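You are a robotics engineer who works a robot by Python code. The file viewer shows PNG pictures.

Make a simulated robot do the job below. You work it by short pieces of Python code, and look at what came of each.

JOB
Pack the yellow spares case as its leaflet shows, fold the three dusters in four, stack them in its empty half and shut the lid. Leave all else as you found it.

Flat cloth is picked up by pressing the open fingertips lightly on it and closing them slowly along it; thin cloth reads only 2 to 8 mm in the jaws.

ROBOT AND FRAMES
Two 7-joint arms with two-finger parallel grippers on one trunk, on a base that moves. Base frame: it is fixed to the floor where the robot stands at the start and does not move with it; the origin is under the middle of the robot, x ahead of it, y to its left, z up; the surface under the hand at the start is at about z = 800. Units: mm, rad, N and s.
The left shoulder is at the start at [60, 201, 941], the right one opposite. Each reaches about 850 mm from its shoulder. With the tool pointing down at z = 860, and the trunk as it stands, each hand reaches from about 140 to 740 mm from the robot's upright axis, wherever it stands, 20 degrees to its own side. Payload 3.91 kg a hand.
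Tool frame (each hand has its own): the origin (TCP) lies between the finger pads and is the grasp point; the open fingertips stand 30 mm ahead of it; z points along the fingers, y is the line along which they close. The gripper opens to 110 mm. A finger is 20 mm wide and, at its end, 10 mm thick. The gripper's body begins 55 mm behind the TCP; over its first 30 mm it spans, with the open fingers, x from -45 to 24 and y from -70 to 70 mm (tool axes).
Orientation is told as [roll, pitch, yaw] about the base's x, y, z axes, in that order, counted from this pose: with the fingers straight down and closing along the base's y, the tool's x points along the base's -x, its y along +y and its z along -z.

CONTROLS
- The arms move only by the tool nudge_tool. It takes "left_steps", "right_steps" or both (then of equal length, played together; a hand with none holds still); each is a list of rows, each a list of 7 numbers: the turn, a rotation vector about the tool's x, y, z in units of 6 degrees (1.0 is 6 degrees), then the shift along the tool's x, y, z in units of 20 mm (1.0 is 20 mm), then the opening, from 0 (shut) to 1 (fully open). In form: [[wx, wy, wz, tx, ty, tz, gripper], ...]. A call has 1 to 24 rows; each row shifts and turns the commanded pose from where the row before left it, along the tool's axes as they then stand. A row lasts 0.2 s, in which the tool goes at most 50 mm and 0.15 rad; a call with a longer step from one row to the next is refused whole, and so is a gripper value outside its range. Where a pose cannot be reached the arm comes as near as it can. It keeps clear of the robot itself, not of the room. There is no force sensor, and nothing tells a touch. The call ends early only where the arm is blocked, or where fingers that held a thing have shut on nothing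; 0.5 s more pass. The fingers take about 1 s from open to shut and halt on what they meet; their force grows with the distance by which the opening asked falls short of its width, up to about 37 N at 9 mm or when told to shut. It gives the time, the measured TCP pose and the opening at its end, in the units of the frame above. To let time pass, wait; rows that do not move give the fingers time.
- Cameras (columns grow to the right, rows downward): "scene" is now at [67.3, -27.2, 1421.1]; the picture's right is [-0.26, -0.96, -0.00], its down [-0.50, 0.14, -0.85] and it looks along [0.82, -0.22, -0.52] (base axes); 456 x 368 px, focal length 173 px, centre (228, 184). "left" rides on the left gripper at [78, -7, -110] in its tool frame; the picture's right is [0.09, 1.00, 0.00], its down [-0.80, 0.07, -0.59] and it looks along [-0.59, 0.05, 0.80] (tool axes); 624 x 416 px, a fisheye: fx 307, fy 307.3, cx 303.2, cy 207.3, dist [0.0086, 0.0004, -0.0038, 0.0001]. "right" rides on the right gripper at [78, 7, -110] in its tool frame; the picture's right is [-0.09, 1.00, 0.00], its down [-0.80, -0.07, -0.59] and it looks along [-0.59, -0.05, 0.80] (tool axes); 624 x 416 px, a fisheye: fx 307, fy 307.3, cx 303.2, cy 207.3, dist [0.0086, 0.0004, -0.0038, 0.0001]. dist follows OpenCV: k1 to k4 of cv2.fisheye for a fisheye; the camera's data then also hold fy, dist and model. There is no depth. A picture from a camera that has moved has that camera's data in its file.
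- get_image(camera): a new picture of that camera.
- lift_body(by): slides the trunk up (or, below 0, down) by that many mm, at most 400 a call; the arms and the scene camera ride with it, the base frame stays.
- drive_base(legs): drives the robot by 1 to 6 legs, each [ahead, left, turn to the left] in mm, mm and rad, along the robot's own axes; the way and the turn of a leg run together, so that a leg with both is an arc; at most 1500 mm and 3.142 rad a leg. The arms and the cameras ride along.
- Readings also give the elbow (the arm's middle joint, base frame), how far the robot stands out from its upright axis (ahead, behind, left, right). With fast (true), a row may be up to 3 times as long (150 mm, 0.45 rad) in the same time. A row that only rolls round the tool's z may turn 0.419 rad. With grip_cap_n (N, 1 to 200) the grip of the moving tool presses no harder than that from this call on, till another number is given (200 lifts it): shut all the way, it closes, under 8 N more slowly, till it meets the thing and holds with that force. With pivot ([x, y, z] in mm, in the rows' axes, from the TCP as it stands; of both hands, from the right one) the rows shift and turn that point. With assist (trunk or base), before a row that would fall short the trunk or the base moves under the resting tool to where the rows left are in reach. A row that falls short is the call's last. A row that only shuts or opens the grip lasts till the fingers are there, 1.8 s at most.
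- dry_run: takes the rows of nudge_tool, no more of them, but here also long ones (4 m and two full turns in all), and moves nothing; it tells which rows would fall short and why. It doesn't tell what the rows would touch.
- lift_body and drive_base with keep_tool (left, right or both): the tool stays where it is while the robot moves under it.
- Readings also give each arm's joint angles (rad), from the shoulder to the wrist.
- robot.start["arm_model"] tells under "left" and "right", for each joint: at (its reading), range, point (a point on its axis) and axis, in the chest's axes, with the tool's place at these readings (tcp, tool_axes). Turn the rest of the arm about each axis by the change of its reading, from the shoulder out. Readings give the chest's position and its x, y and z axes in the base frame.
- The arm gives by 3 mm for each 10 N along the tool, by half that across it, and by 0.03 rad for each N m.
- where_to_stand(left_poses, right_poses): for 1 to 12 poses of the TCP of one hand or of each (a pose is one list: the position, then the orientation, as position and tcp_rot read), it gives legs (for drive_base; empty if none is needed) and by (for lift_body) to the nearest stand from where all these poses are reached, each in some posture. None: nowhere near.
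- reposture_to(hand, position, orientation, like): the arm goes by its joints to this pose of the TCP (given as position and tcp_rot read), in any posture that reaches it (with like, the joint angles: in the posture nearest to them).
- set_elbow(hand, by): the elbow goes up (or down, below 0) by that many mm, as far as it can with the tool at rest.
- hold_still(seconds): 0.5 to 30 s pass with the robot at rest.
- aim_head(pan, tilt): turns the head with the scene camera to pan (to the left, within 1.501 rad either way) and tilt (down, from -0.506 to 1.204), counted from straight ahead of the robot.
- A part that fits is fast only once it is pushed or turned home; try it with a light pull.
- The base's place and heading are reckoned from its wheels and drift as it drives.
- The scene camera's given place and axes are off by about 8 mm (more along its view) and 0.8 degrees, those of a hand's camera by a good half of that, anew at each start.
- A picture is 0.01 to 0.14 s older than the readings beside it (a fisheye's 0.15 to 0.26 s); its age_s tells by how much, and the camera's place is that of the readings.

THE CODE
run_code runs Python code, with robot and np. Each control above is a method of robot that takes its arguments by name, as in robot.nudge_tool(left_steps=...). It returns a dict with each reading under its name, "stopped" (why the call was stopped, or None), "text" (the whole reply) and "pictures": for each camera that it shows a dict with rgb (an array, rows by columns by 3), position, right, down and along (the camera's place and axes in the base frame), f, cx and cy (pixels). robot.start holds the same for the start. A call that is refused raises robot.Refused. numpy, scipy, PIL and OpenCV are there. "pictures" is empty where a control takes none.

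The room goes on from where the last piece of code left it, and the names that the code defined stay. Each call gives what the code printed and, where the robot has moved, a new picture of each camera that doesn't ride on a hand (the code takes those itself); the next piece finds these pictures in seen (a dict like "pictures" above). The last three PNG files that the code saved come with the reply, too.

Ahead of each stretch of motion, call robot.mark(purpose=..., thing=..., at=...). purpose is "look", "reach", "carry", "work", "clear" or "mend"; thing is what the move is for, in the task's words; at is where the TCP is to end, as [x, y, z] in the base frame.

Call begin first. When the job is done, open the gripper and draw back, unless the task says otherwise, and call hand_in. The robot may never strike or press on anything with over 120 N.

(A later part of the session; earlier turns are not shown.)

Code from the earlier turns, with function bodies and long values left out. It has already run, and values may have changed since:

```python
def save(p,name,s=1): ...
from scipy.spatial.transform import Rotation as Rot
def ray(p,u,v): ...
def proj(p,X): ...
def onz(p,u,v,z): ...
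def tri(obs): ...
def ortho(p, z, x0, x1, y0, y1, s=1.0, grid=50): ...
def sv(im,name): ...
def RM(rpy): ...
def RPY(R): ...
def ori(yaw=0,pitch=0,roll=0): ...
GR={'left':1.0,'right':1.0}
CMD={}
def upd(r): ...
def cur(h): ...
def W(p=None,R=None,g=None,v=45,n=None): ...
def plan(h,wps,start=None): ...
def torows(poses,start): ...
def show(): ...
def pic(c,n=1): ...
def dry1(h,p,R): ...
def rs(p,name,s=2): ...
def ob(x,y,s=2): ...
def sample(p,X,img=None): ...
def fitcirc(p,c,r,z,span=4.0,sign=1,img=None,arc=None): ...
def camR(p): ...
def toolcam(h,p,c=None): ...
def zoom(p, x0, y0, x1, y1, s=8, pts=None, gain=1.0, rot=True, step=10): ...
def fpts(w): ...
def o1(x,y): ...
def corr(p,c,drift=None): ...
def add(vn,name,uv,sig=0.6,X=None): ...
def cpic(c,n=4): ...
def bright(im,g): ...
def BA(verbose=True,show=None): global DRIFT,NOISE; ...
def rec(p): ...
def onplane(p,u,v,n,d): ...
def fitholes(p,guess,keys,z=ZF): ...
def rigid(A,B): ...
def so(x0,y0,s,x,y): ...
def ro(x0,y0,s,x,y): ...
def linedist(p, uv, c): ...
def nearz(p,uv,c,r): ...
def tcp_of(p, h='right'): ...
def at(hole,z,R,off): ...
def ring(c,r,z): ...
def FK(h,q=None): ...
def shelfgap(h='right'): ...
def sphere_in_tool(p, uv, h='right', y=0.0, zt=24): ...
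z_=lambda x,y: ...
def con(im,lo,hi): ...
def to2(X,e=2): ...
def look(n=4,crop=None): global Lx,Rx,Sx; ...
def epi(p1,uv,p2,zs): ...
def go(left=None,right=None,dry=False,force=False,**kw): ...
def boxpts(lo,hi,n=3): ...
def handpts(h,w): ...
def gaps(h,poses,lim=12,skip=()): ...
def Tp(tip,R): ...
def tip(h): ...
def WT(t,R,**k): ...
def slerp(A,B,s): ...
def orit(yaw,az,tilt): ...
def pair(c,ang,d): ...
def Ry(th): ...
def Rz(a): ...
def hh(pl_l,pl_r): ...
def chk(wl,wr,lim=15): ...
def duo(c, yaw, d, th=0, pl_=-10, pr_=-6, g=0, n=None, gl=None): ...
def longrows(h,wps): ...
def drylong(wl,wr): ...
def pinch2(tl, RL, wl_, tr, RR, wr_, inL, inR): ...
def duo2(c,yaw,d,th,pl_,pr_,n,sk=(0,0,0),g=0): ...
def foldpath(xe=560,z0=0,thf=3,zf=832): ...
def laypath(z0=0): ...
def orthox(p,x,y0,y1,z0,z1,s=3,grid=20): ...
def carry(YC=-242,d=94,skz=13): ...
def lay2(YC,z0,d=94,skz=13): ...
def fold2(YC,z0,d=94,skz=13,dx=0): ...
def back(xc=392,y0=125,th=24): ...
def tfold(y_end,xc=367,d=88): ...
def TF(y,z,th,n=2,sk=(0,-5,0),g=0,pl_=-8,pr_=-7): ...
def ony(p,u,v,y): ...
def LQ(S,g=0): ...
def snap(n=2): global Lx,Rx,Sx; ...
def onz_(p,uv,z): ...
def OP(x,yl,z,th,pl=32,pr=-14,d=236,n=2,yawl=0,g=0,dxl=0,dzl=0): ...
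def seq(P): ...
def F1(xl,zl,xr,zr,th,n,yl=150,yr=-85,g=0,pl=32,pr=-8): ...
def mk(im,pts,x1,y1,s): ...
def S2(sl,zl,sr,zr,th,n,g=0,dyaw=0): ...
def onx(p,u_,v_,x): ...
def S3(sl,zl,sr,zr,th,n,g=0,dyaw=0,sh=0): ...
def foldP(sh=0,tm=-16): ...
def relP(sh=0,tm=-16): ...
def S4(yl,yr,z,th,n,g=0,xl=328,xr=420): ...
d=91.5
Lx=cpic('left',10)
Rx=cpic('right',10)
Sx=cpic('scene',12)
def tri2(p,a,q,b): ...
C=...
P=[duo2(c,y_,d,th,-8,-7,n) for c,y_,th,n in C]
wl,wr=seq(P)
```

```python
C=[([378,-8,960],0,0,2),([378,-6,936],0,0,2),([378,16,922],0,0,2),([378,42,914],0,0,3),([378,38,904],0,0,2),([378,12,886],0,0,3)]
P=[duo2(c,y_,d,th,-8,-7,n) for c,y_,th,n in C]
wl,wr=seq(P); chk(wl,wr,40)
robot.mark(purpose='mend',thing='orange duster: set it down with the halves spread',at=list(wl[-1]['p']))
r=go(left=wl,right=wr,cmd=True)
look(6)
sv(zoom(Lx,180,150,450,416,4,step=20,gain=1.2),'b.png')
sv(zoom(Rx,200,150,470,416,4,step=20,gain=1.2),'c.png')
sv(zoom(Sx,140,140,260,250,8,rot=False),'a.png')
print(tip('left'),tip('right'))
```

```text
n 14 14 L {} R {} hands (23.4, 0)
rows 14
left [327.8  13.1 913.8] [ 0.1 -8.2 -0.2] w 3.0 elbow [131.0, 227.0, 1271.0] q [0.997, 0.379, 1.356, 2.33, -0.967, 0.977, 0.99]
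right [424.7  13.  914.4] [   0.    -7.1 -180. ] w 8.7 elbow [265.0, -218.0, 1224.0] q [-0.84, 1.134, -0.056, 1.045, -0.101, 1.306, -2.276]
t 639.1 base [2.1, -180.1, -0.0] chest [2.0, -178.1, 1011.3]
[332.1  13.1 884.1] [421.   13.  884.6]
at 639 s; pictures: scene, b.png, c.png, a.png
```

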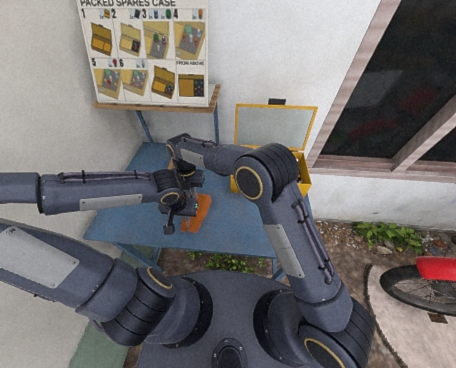

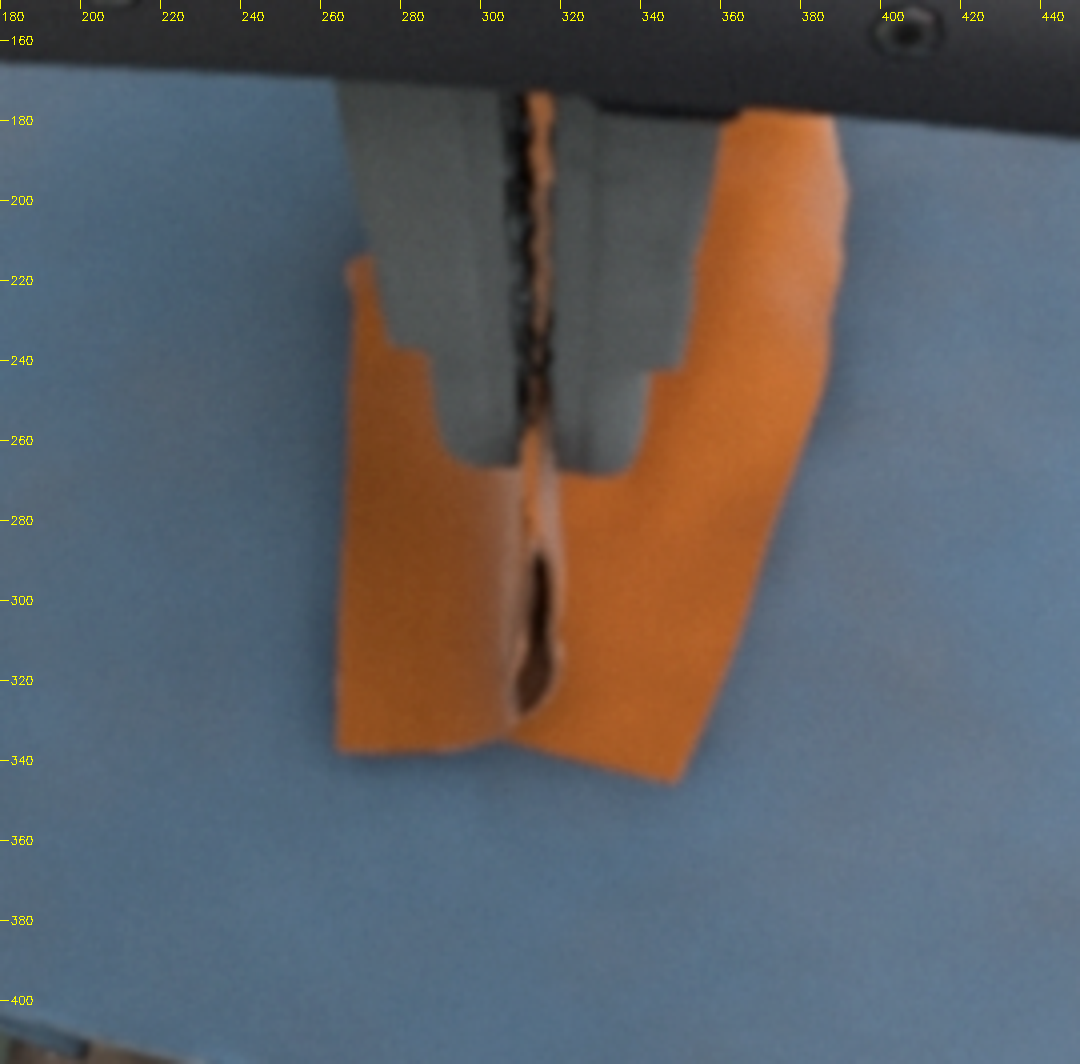

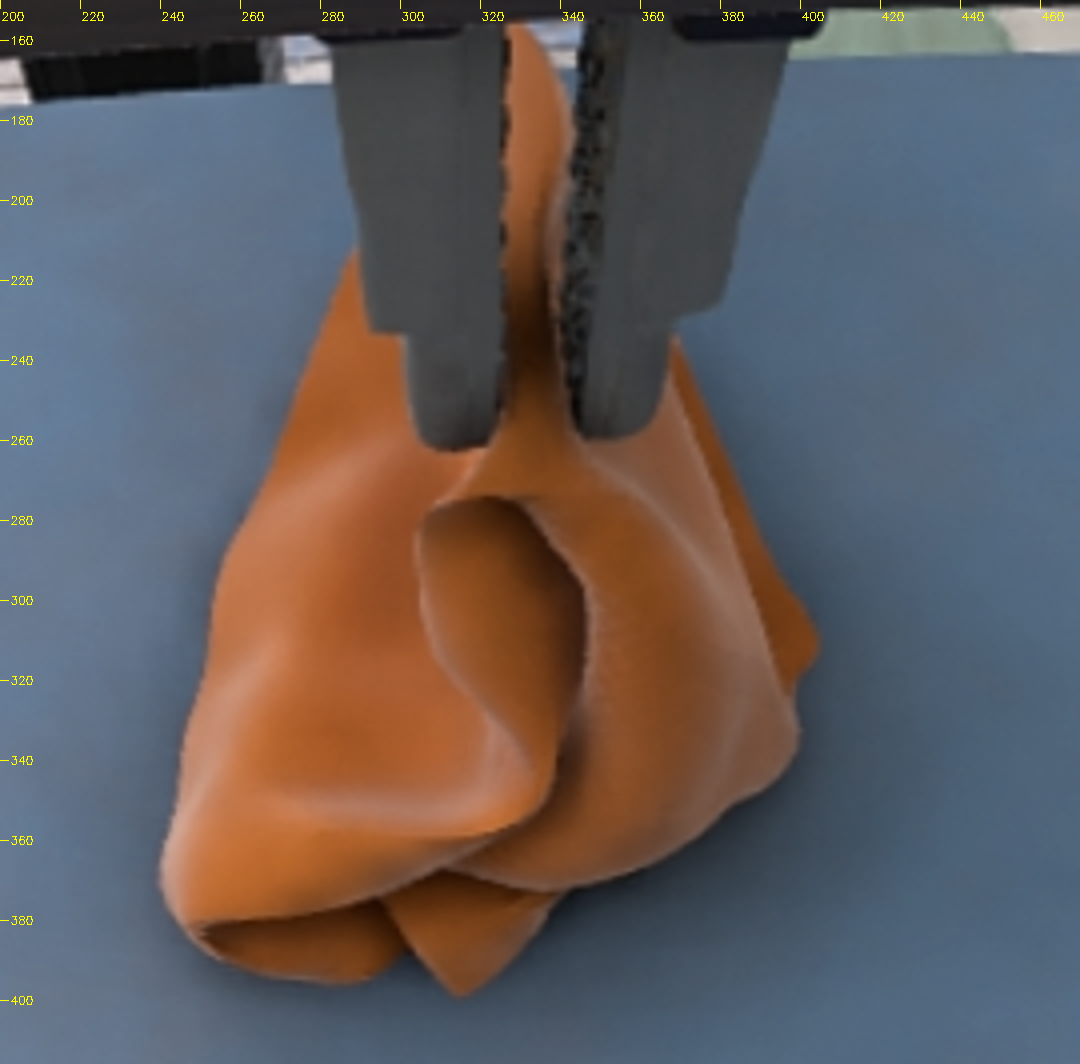

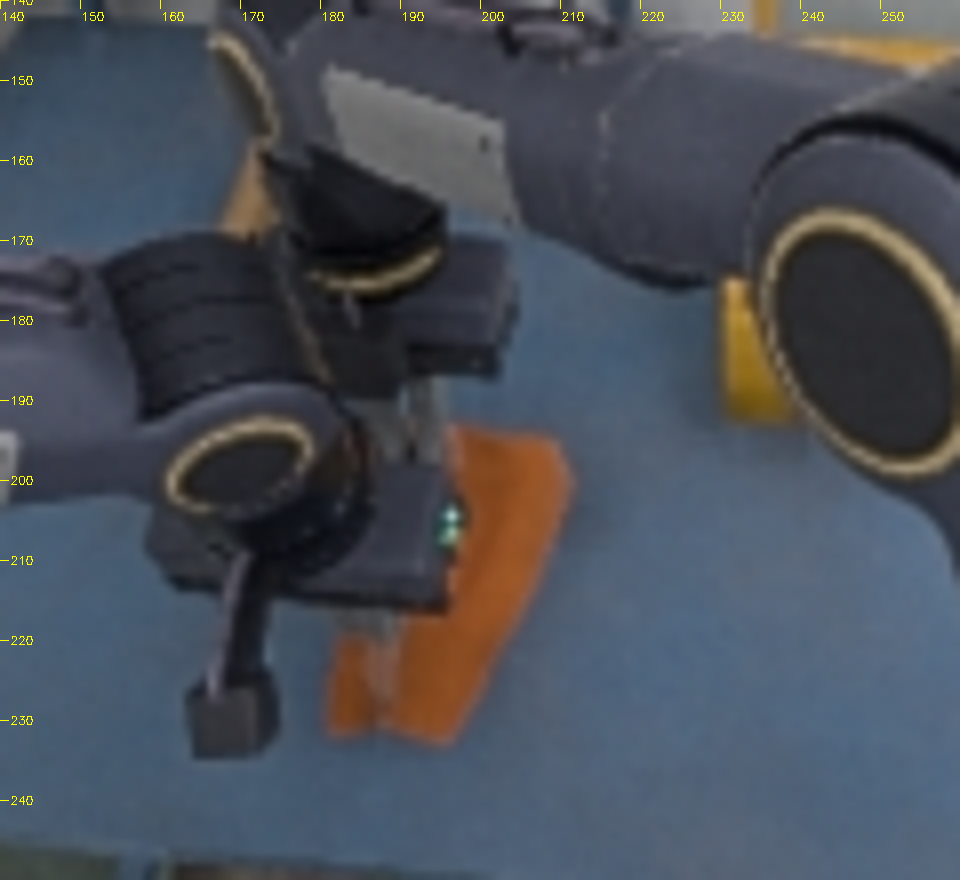

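```python
C=[([378,14,860],0,0,3),([378,14,828],0,0,4)]
P=[duo2(c,y_,d,th,-8,-7,n) for c,y_,th,n in C]
wl,wr=seq(P)
robot.mark(purpose='mend',thing='orange duster: set it down with the halves spread',at=list(wl[-1]['p']))
r=go(left=wl,right=wr,cmd=True)
look(6)
sv(zoom(Lx,140,150,490,416,3,step=20,gain=1.2),'b.png')
sv(zoom(Rx,160,150,510,416,3,step=20,gain=1.2),'c.png')
sv(ortho(Lx,801,250,450,-130,160,3.5,10),'a.png')
print(tip('left'),tip('right'))
```

```text
rows 7
left [327.9  15.4 855.6] [ 0.1 -8.2 -0.1] w 3.0 elbow [181.0, 240.0, 1240.0] q [0.827, 0.541, 1.08, 2.389, -1.267, 0.895, 1.197]
right [425.   15.  856.6] [   0.    -7.1 -180. ] w 8.7 elbow [274.0, -203.0, 1202.0] q [-0.829, 1.216, -0.079, 1.084, -0.087, 1.182, -2.292]
t 641.0 base [2.1, -180.1, -0.0] chest [2.1, -178.0, 1011.5]
[332.2  15.5 825.9] [421.3  15.  826.8]
at 641 s; pictures: scene, b.png, c.png, a.png
```

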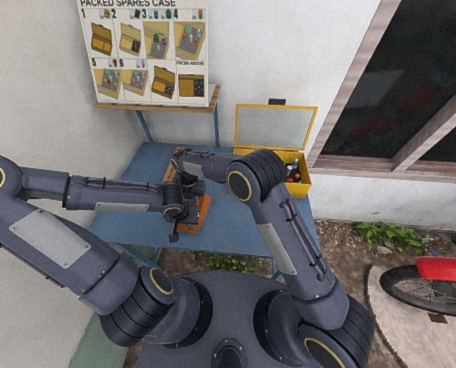

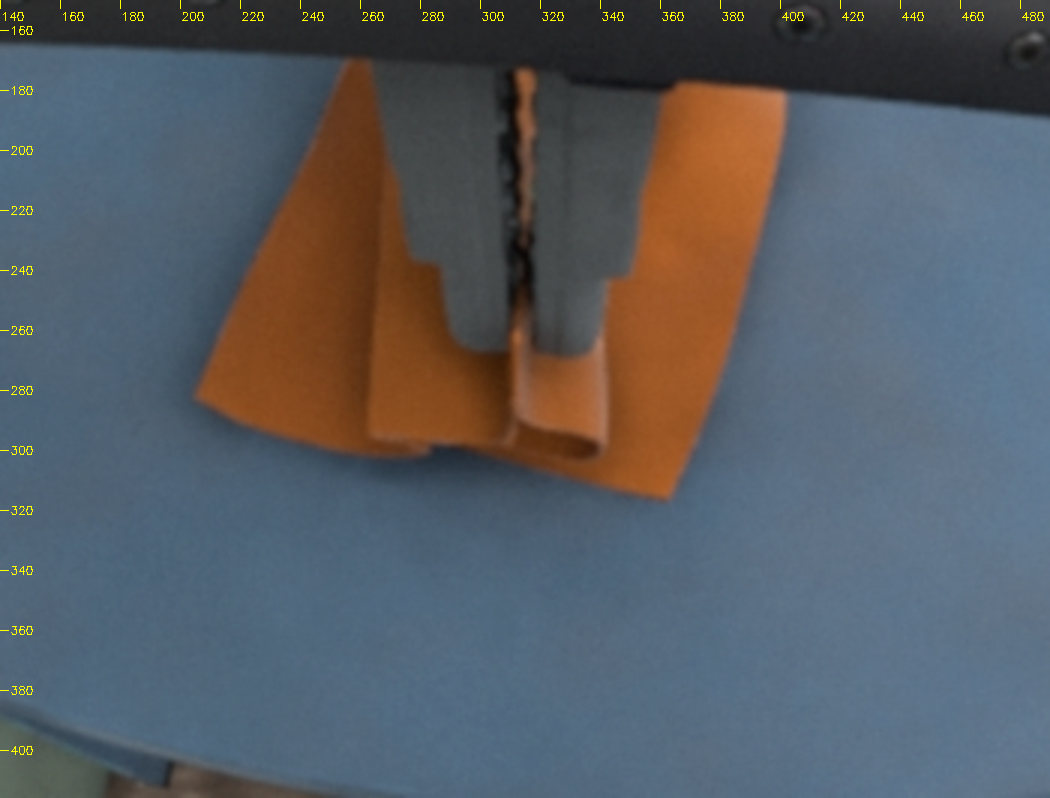

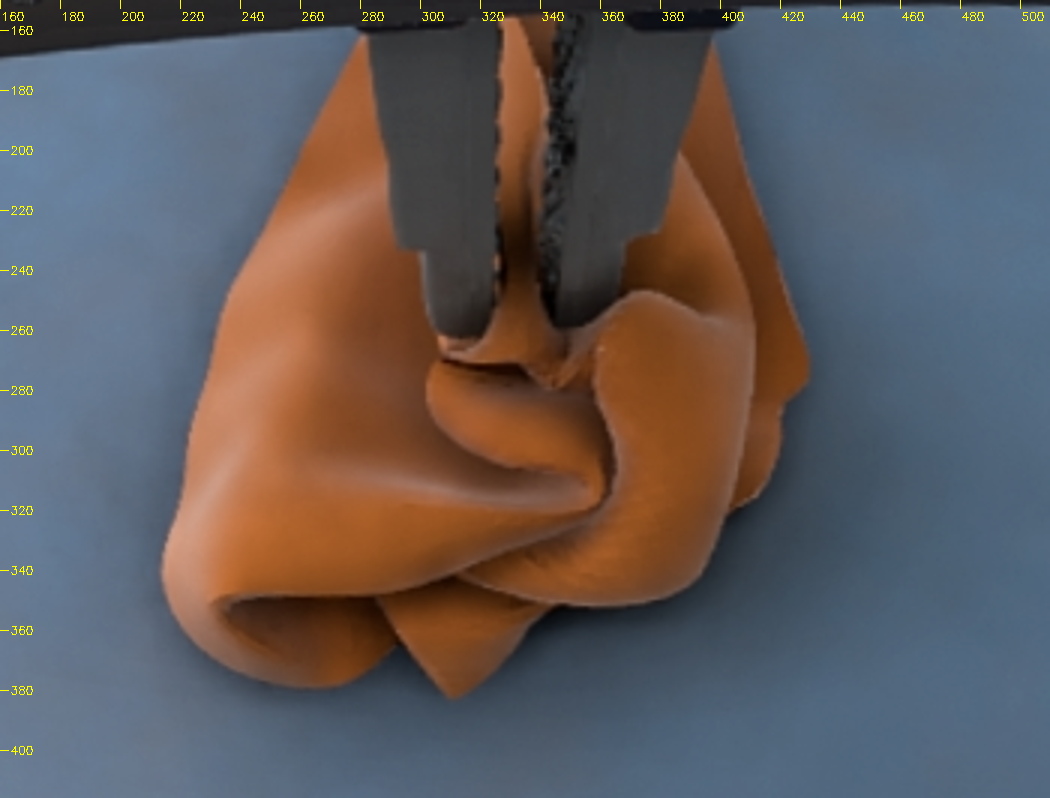

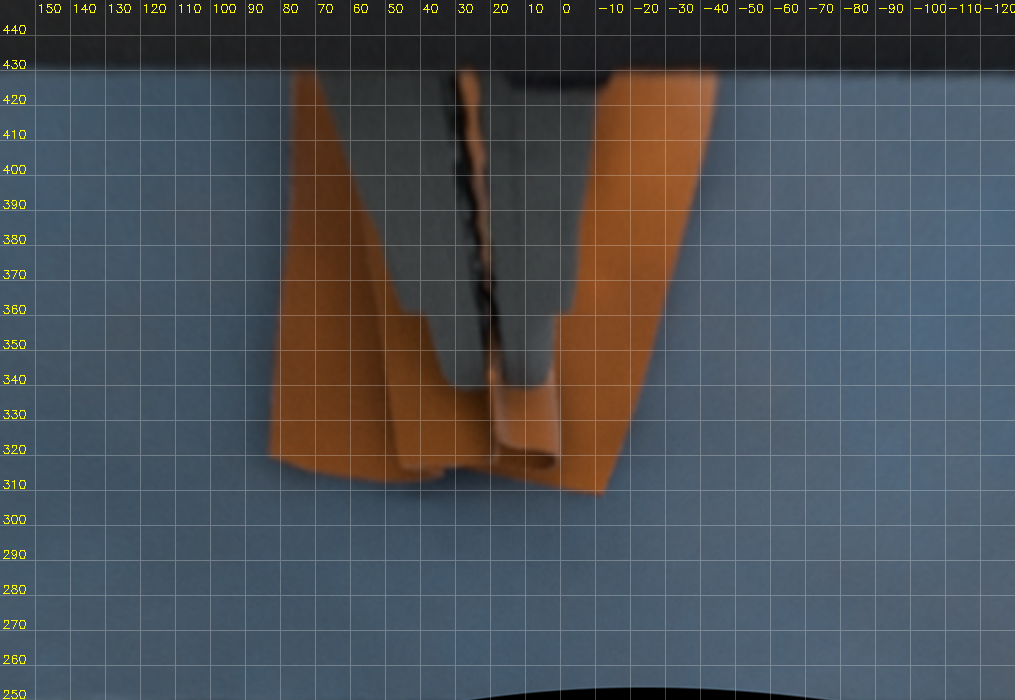

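```python
g=18/110
a0,b0=duo2([378,14,828],0,d,0,-8,-7,2,g=g); a1,b1=duo2([378,14,885],0,d,0,-8,-7,2,g=g)
wL=36
tl=np.array([311+wL/2,67.,799.2]); RL=Ry(-2)@ori(90,8,0)
print(RL[:,2],RL[:,1])
wl=[a0,a1,WT(np.array([325,80,895.]),ori(35,-2,0),g=28/110,n=5),WT(np.array([329,72,880.]),ori(70,5,0),g=wL/110,n=5),WT(tl+[0,0,26],RL,g=wL/110,n=4)]
wr=[b0,b1,WT(np.array([430,-85,900.]),ori(165,-7,0),g=28/110,n=5),WT(np.array([385,-120,895.]),ori(123,-7,0),g=wL/110,n=6),WT(np.array([335,-110,880.]),ori(100,-8,0),g=wL/110,n=3)]
chk(wl,wr,40); print(drylong(wl,wr))
a,b=plan('left',wl),plan('right',wr)
print([hh([x],[y])[0] for x,y in zip(a,b)])
```

```text
[-0.  -0.1 -1. ] [-1.  0.  0.]
n 18 18 L {} R {} hands (11.6, 5)
every row is in reach
[23.5, 24.5, 24.5, 24.5, 16.6, 11.6, 12.4, 21.5, 54.9, 60.7, 64.5, 66.5, 73.1, 81.8, 76.0, 62.4, 53.8, 52.3]
at 641 s; pictures: scene
```

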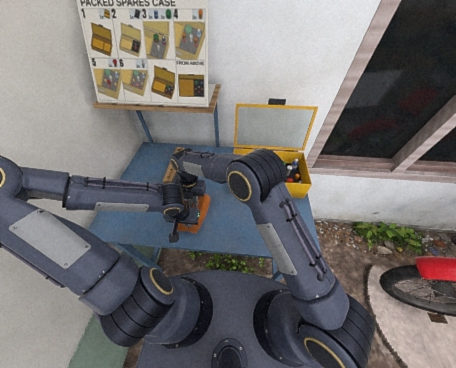

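```python
RL=Ry(2)@ori(90,8,0); print(RL[:,1])
wl=[a0,a1,WT(np.array([318,70,895.]),ori(10,-7,0),g=28/110,n=3),WT(np.array([326,82,890.]),ori(60,3,0),g=wL/110,n=7),WT(tl+[0,0,26],RL,g=wL/110,n=4)]
wr=[b0,b1,WT(np.array([438,-75,895.]),ori(175,-7,0),g=28/110,n=3),WT(np.array([392,-128,895.]),ori(125,-7,0),g=wL/110,n=7),WT(np.array([335,-115,880.]),ori(100,-8,0),g=wL/110,n=4)]
chk(wl,wr,40)
a,b=plan('left',wl),plan('right',wr)
G=[hh([x],[y])[0] for x,y in zip(a,b)]; print(G)
assert min(G)>20
robot.mark(purpose='mend',thing='orange duster: take up the left corner',at=list(Tp(tl,RL)))
r=go(left=wl,right=wr,cmd=True)
look(6)
X=np.array([1.,0,0])
sv(mk(ortho(Lx,801,270,450,-60,140,5,10),[tl+X*wL/2,tl-X*wL/2],450,140,5),'b.png')
sv(ortho(Rx,801,270,520,-90,140,4,10),'c.png')
sv(zoom(Sx,140,160,260,260,8,rot=False),'a.png')
print(tip('left'),tip('right'))
```

```text
[-1.  0. -0.]
n 18 18 L {} R {} hands (23.5, 0)
[23.5, 24.5, 24.5, 24.5, 29.6, 36.2, 46.9, 44.8, 51.0, 64.2, 76.0, 85.4, 92.4, 104.6, 91.5, 75.4, 64.1, 59.6]
rows 18
left [328.3  72.3 852.8] [-2.   7.9 89.6] w 36.9 elbow [130.0, 235.0, 1264.0] q [1.042, 0.405, 0.946, 2.276, -0.846, 0.74, 2.094]
right [ 333.2 -118.1  909.2] [-0.2 -8.  99.8] w 36.5 elbow [160.0, -297.0, 1323.0] q [-1.075, 0.677, -0.421, 1.908, 0.164, 0.764, -1.155]
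t 646.7 base [2.1, -180.1, -0.0] chest [1.5, -178.3, 1010.9]
[329.3  68.2 823.1] [ 332.6 -114.   879.5]
at 647 s; pictures: scene, b.png, c.png, a.png
```

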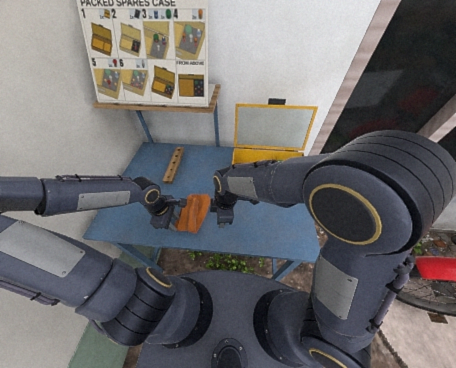

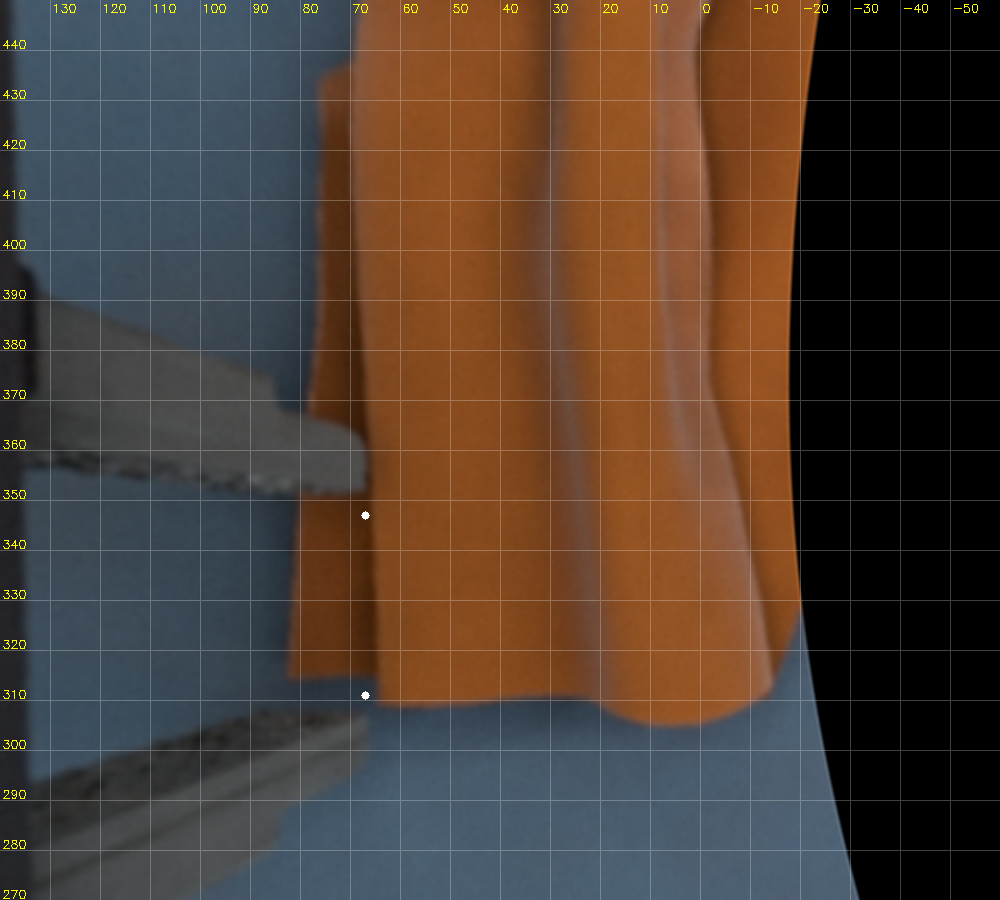

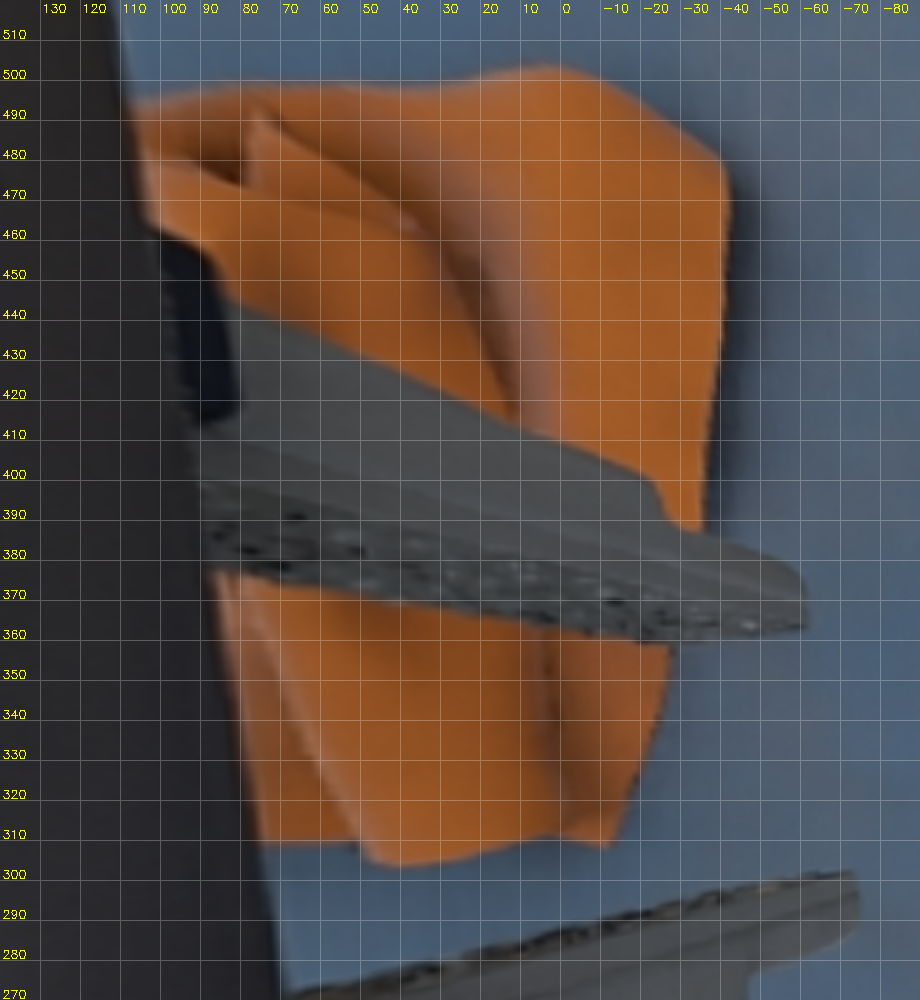

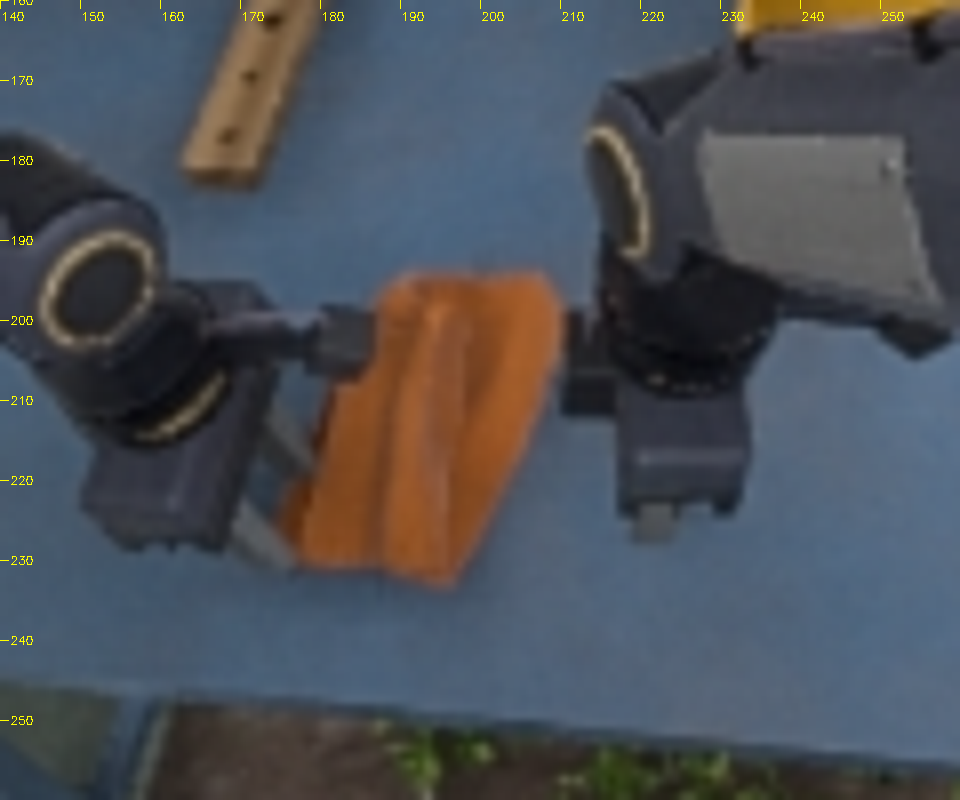

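```python
def pinch1(t,R,w,inn,pre=None):
    L=(pre or [WT(t+[0,0,5],R,g=w/110,n=2)])+[WT(t,R,g=w/110,n=2)]
    for k in range(1,6):
        a=w+(12-w)*k/5; L.append(WT(t+inn*(w-a)/2,R,g=a/110,n=1))
    e=t+inn*(w-4)/2
    return L+[WT(e,R,g=0,n=1),WT(e,R,g=0,n=3)],e
RL=Ry(2)@ori(90,0,0); tl=np.array([311+wL/2,72.,799.0])
L,el=pinch1(tl,RL,wL,X,pre=[WT(tl+[0,9,18],RL,g=wL/110,n=2),WT(tl+[0,8,6],RL,g=wL/110,n=2),WT(tl+[0,0,5],RL,g=wL/110,n=2)])
a=plan('left',L); b=[(CMD['right'][0],CMD['right'][1],GR['right'])]*len(a); print(hh(a,b))
robot.mark(purpose='mend',thing='orange duster: take up the left corner',at=list(Tp(el,RL)))
r=go(left=L,cmd=True)
look(6)
sv(zoom(Lx,200,150,470,416,4,step=20,gain=1.3),'b.png')
sv(zoom(Sx,140,160,260,260,8,rot=False),'a.png')
print(tip('left'),tip('right'))
```

```text
(38.7, 16)
rows 17
left [343.7  73.2 831.3] [-2.3  0.  89.9] w 4.6 elbow [174.0, 231.0, 1252.0] q [0.806, 0.49, 0.773, 2.258, -1.101, 0.782, 2.377]
right [ 333.2 -118.4  909.2] [ -0.2  -8.  100.1] w 36.5 elbow [161.0, -297.0, 1322.0] q [-1.073, 0.679, -0.419, 1.906, 0.164, 0.766, -1.159]
t 650.1 base [2.1, -180.1, -0.0] chest [1.0, -178.7, 1011.0]
[344.9  73.2 801.3] [ 332.6 -114.3  879.5]
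at 650 s; pictures: scene, b.png, a.png
```

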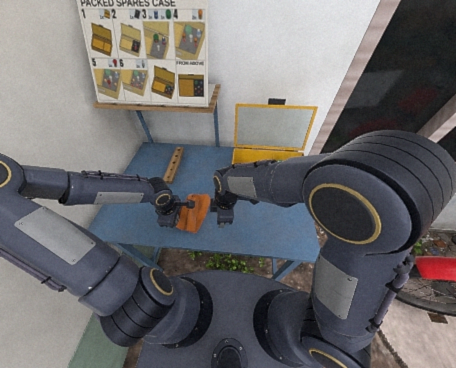

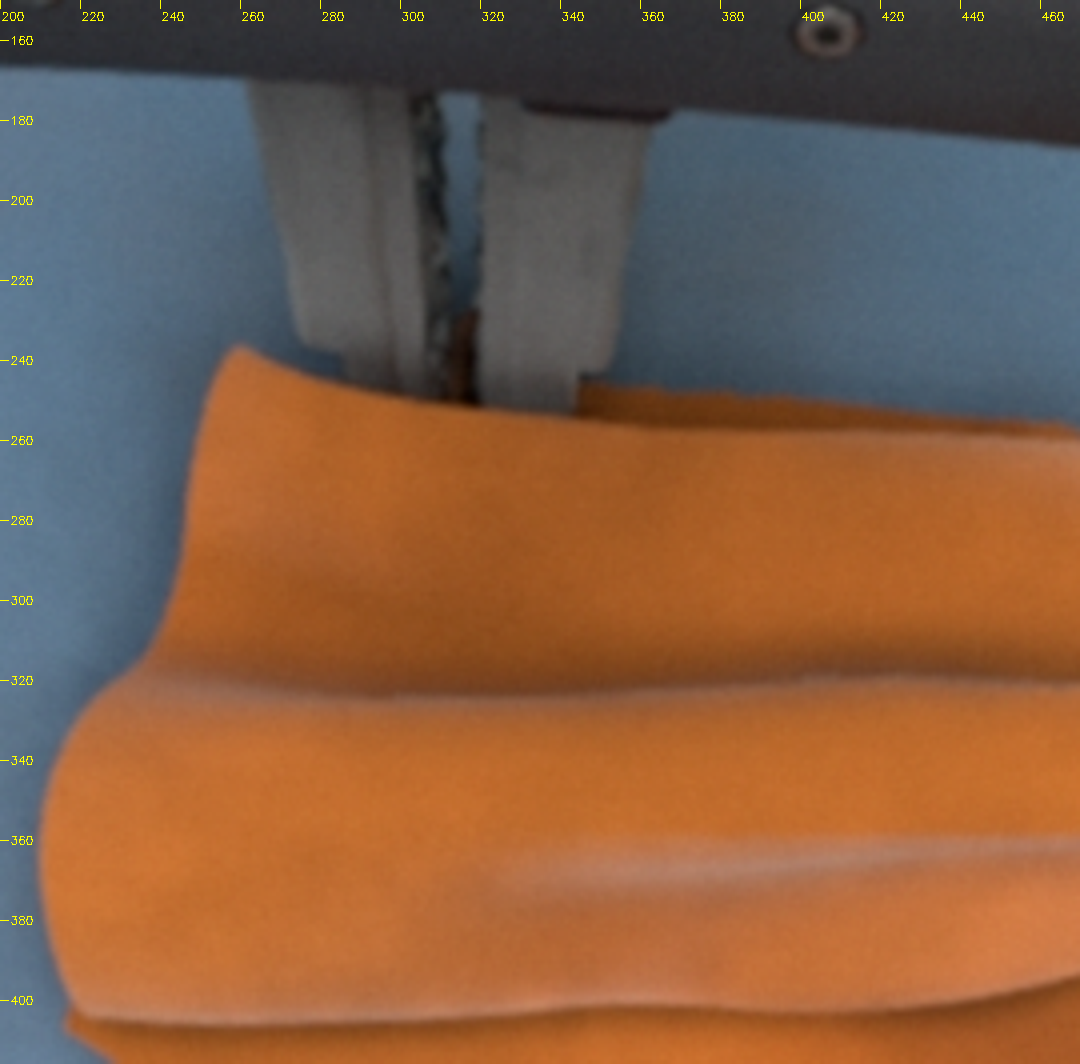

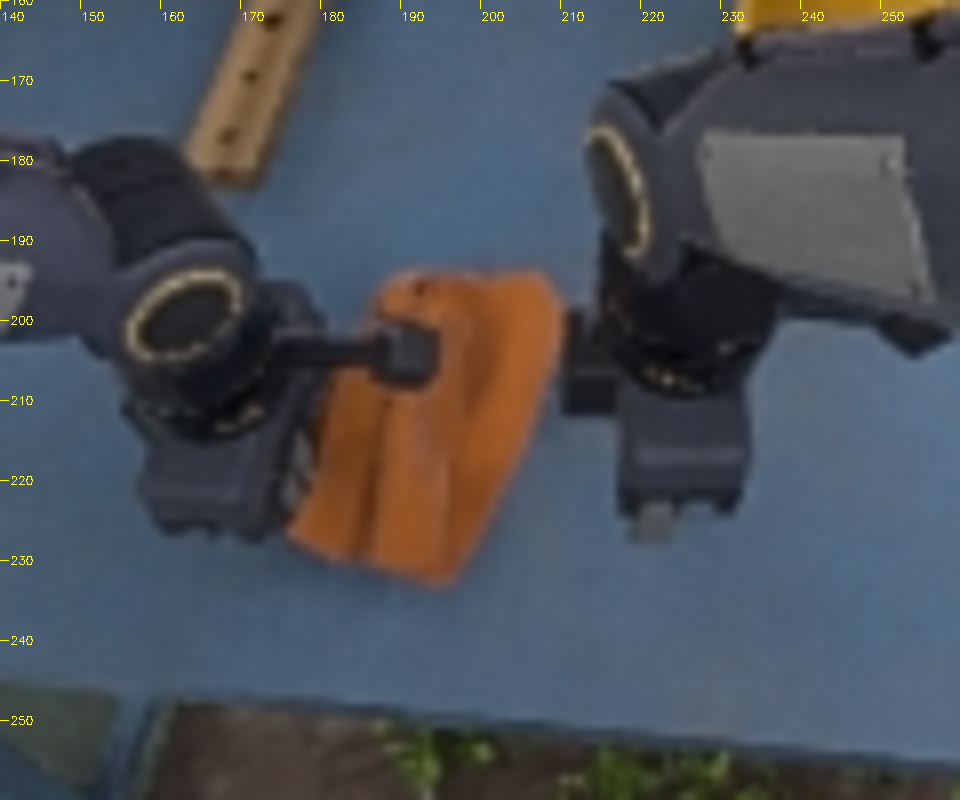

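```python
wl=[WT(np.array([341,90,812.]),ori(90,4,0),g=0,n=2),WT(np.array([332,185,825.]),ori(90,14,0),g=0,n=6)]
wr=[WT(np.array([333,-105,875.]),ori(96,-7,0),g=wL/110,n=2),WT(np.array([330,-25,850.]),ori(90,-4,0),g=wL/110,n=6)]
chk(wl,wr,40)
robot.mark(purpose='mend',thing='orange duster: unroll the hem',at=list(wl[-1]['p']))
r=go(left=wl,right=wr,cmd=True)
look(6)
sv(ortho(Lx,801,270,520,-60,220,3.5,10),'b.png')
sv(ortho(Rx,801,270,450,-60,140,5,10),'c.png')
sv(ortho(Sx,803,230,600,-170,230,2.6,20),'a.png')
print(tip('left'),tip('right'))
```

```text
n 8 8 L {} R {} hands (46.1, 0)
rows 8
left [332.6 193.8 852.6] [-0.4 13.9 89.8] w 3.0 elbow [84.0, 268.0, 1243.0] q [1.438, 0.471, 1.007, 2.009, -0.634, 0.908, 1.485]
right [328.7 -26.  878.8] [ 0.2 -3.9 90.2] w 36.5 elbow [155.0, -207.0, 1285.0] q [-1.218, 0.951, -0.435, 1.66, 0.25, 0.826, -0.86]
t 652.2 base [2.1, -180.1, -0.0] chest [1.6, -177.6, 1011.8]
[332.8 186.6 823.5] [328.6 -24.  848.9]
at 652 s; pictures: scene, b.png, c.png, a.png
```

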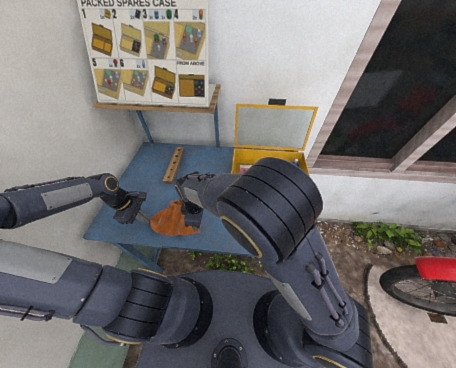

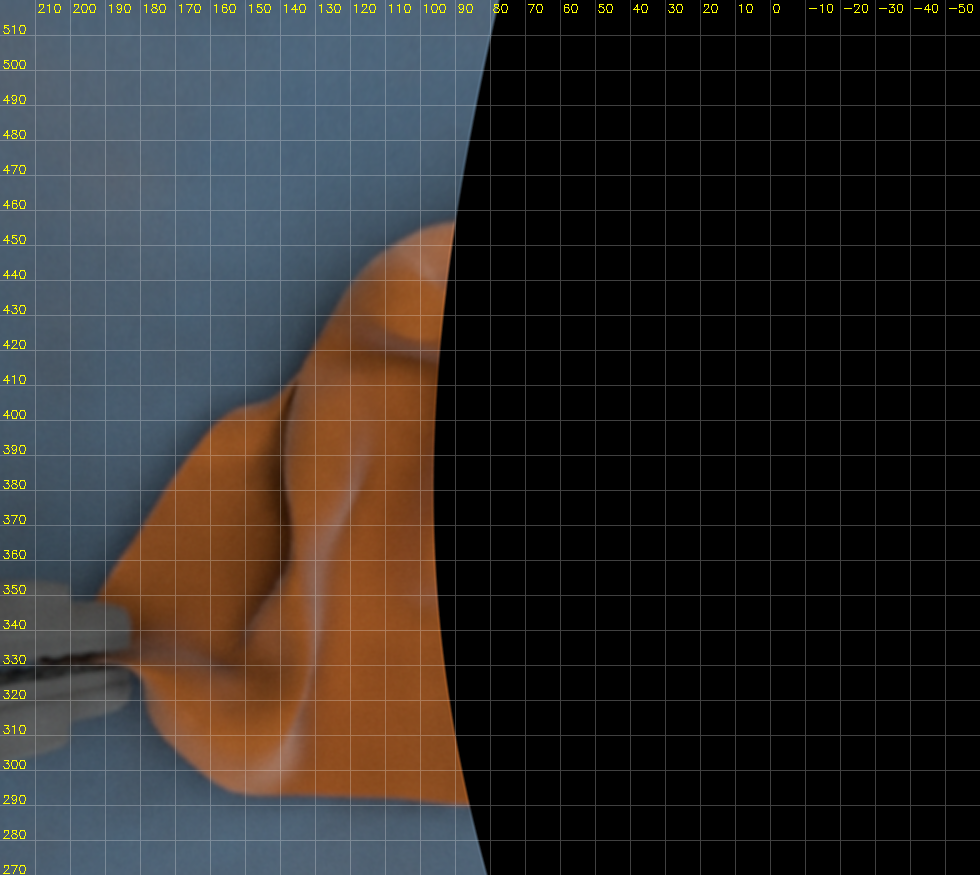

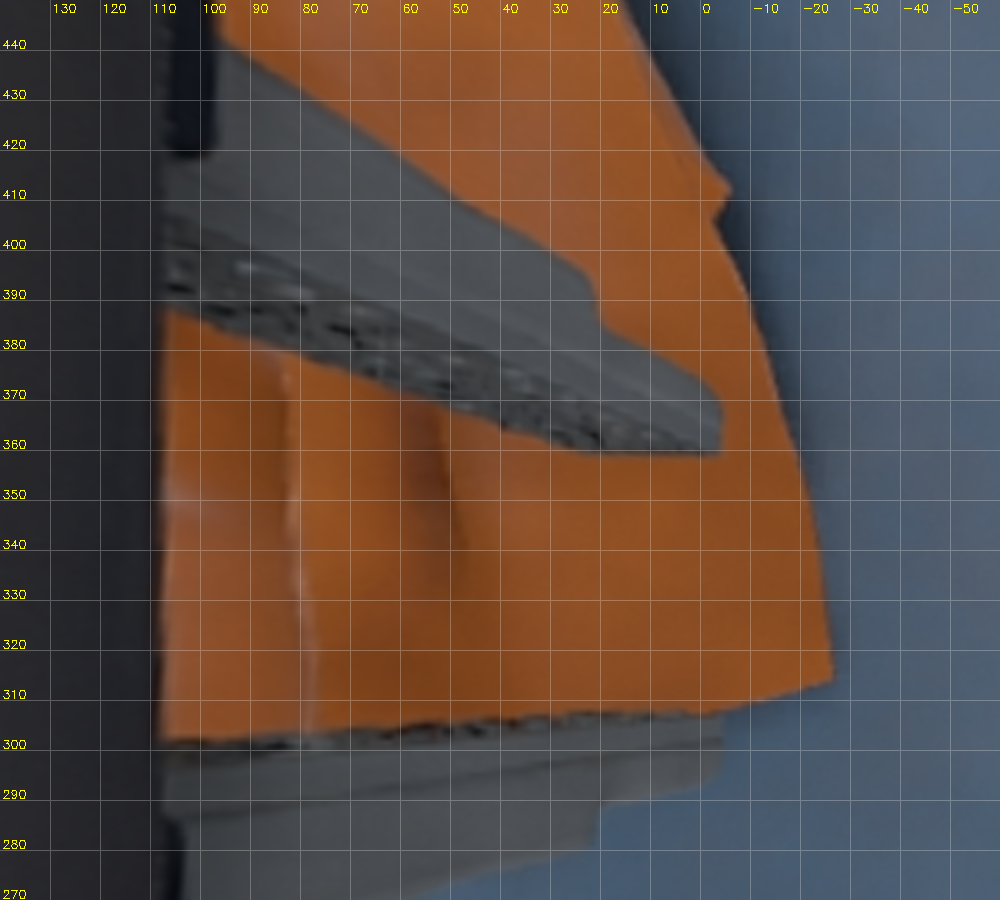

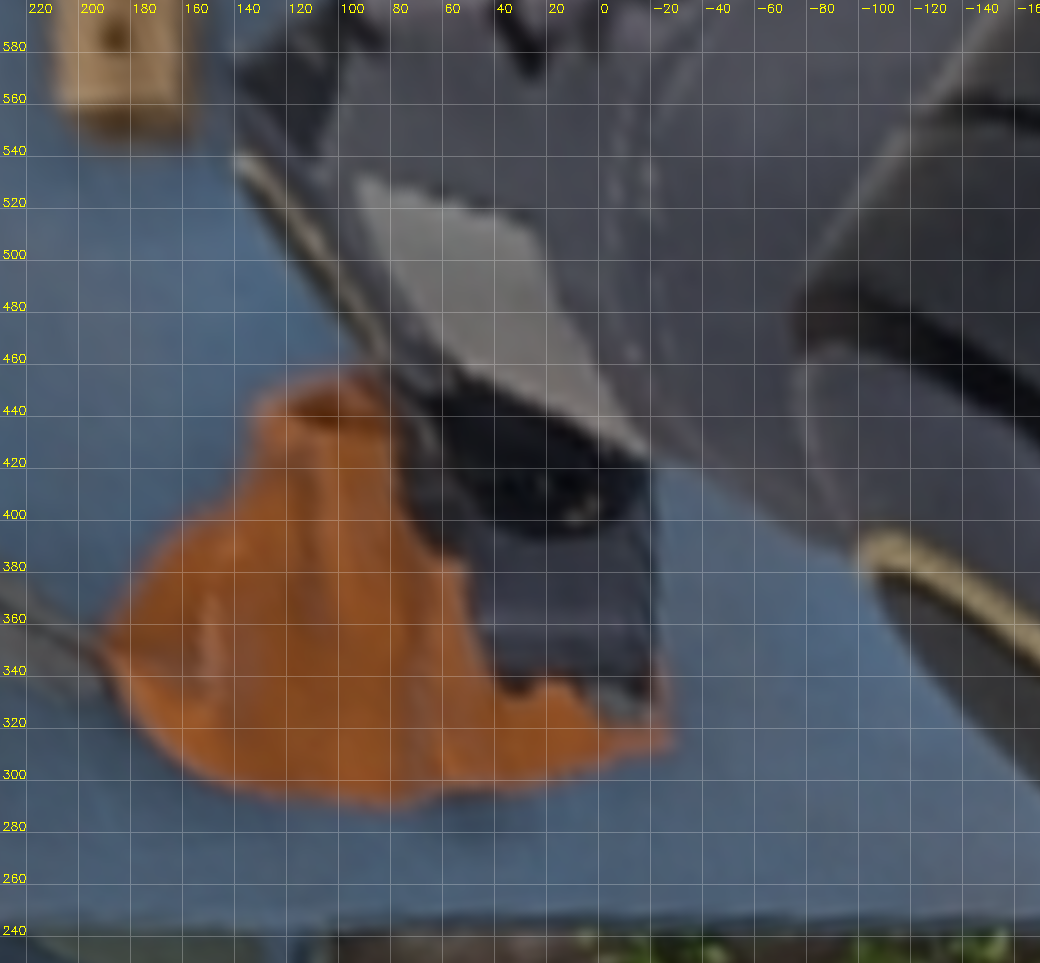

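```python
n_=np.array([np.cos(np.radians(14)),np.sin(np.radians(14)),0]); t_=np.array([-n_[1],n_[0],0])
wR=34
tr=np.array([314,-27,798.8])+t_*14+n_*(wR/2-3)
RR=Rot.from_rotvec(-t_*np.radians(2)).as_matrix()@ori(104,-2,0); print(tr,RR[:,1])
R,er=pinch1(tr,RR,wR,n_,pre=[WT(tr+[0,0,18],RR,g=wR/110,n=3),WT(tr+[0,0,5],RR,g=wR/110,n=2)])
b=plan('right',R); a=[(CMD['left'][0],CMD['left'][1],GR['left'])]*len(b); print(hh(a,b))
robot.mark(purpose='mend',thing='orange duster: take up the right corner',at=list(Tp(er,RR)))
r=go(right=R,cmd=True)
look(6)
sv(zoom(Rx,200,150,470,380,4,step=20,gain=1.3),'c.png')
print(tip('left'),tip('right'))
```

```text
[324.2 -10.  798.8] [-1.  -0.2 -0. ]
(77.5, 2)
rows 16
left [332.  193.7 852.5] [-0.3 13.8 89.8] w 3.0 elbow [84.0, 267.0, 1243.0] q [1.436, 0.469, 1.005, 2.011, -0.635, 0.908, 1.489]
right [335.1  -6.3 831.2] [ -2.2  -1.9 104.1] w 3.4 elbow [173.0, -176.0, 1255.0] q [-1.183, 1.084, -0.375, 1.595, 0.195, 0.744, -1.026]
t 655.4 base [2.1, -180.1, -0.0] chest [1.0, -177.8, 1011.4]
[332.1 186.5 823.4] [336.   -5.1 801.2]
at 655 s; pictures: scene, c.png
```

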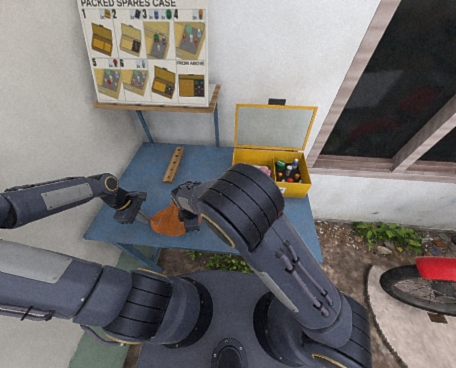

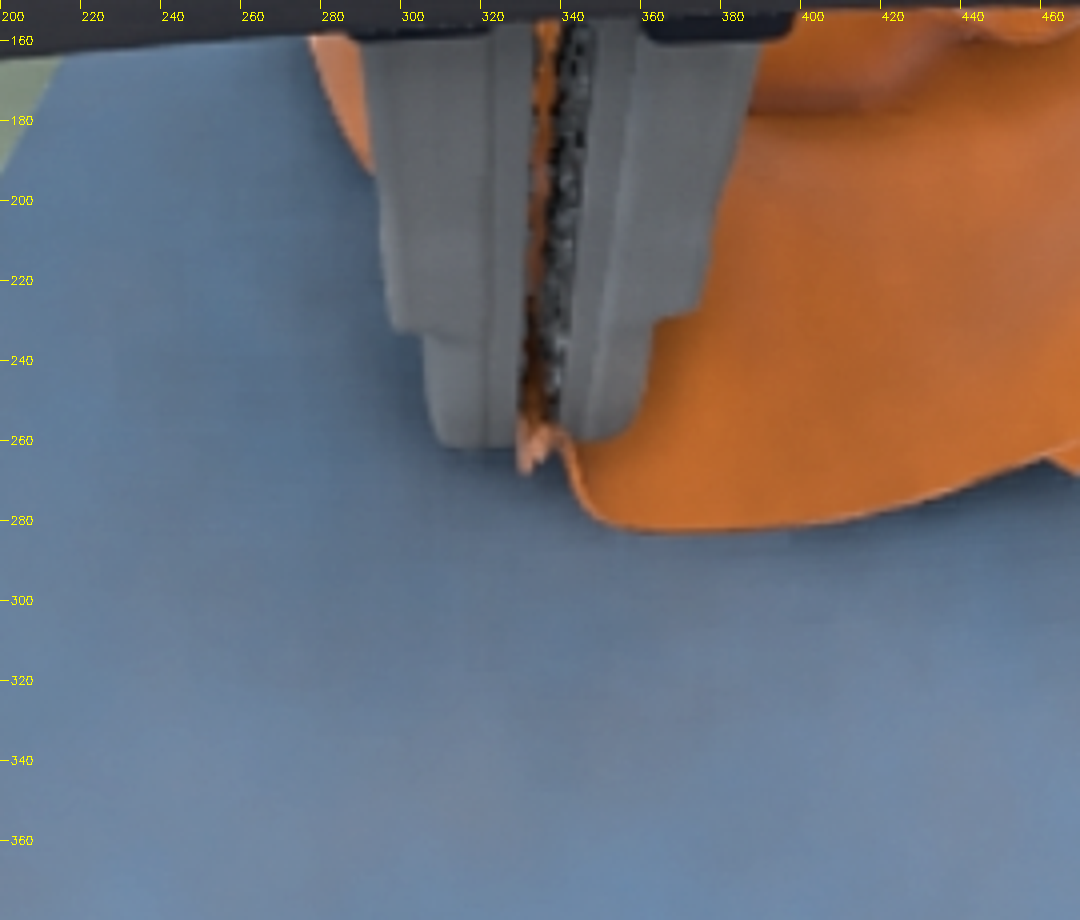

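```python
def H2(x,yl,yr,z,th,n,pl=4,pr=-4,yawr=0,g=0):
    return (WT(np.array([x,yl,z]),Ry(th)@ori(90,pl,0),g=g,n=n), WT(np.array([x,yr,z]),Ry(th)@ori(90+yawr,pr,0),g=g,n=n))
P=[H2(338,182,-28,850,0,3,10,-3,8),H2(348,172,-62,930,0,4,6,-4,0),H2(345,166,-74,1020,0,4),H2(320,166,-74,1088,-6,4)]
wl,wr=seq(P); chk(wl,wr,40)
robot.mark(purpose='mend',thing='orange duster: lift it open',at=list(wl[-1]['p']))
r=go(left=wl,right=wr,cmd=True)
upd(robot.hold_still(seconds=0.6))
look(6)
sv(orthox(Sx,320,-130,230,780,1140,3),'a.png')
sv(zoom(Lx,200,150,450,416,4,step=20),'b.png')
sv(zoom(Rx,200,150,450,416,4,step=20),'c.png')
```

```text
n 15 15 L {} R {} hands (82.8, 0)
rows 15
left [ 323.3  168.5 1116.8] [ 5.8  3.7 90.2] w 3.0 elbow [55.0, 62.0, 1347.0] q [1.48, -0.23, 1.079, 1.625, -0.098, 1.606, 1.182]
right [ 321.8  -73.9 1117.9] [ 6.2 -3.8 89.6] w 3.0 elbow [118.0, -305.0, 1335.0] q [-1.26, 0.604, -0.52, 1.326, 0.164, 1.559, -0.803]
t 658.9 base [2.1, -180.1, -0.0] chest [1.4, -178.5, 1011.0]
at 660 s; pictures: scene, a.png, b.png, c.png
```

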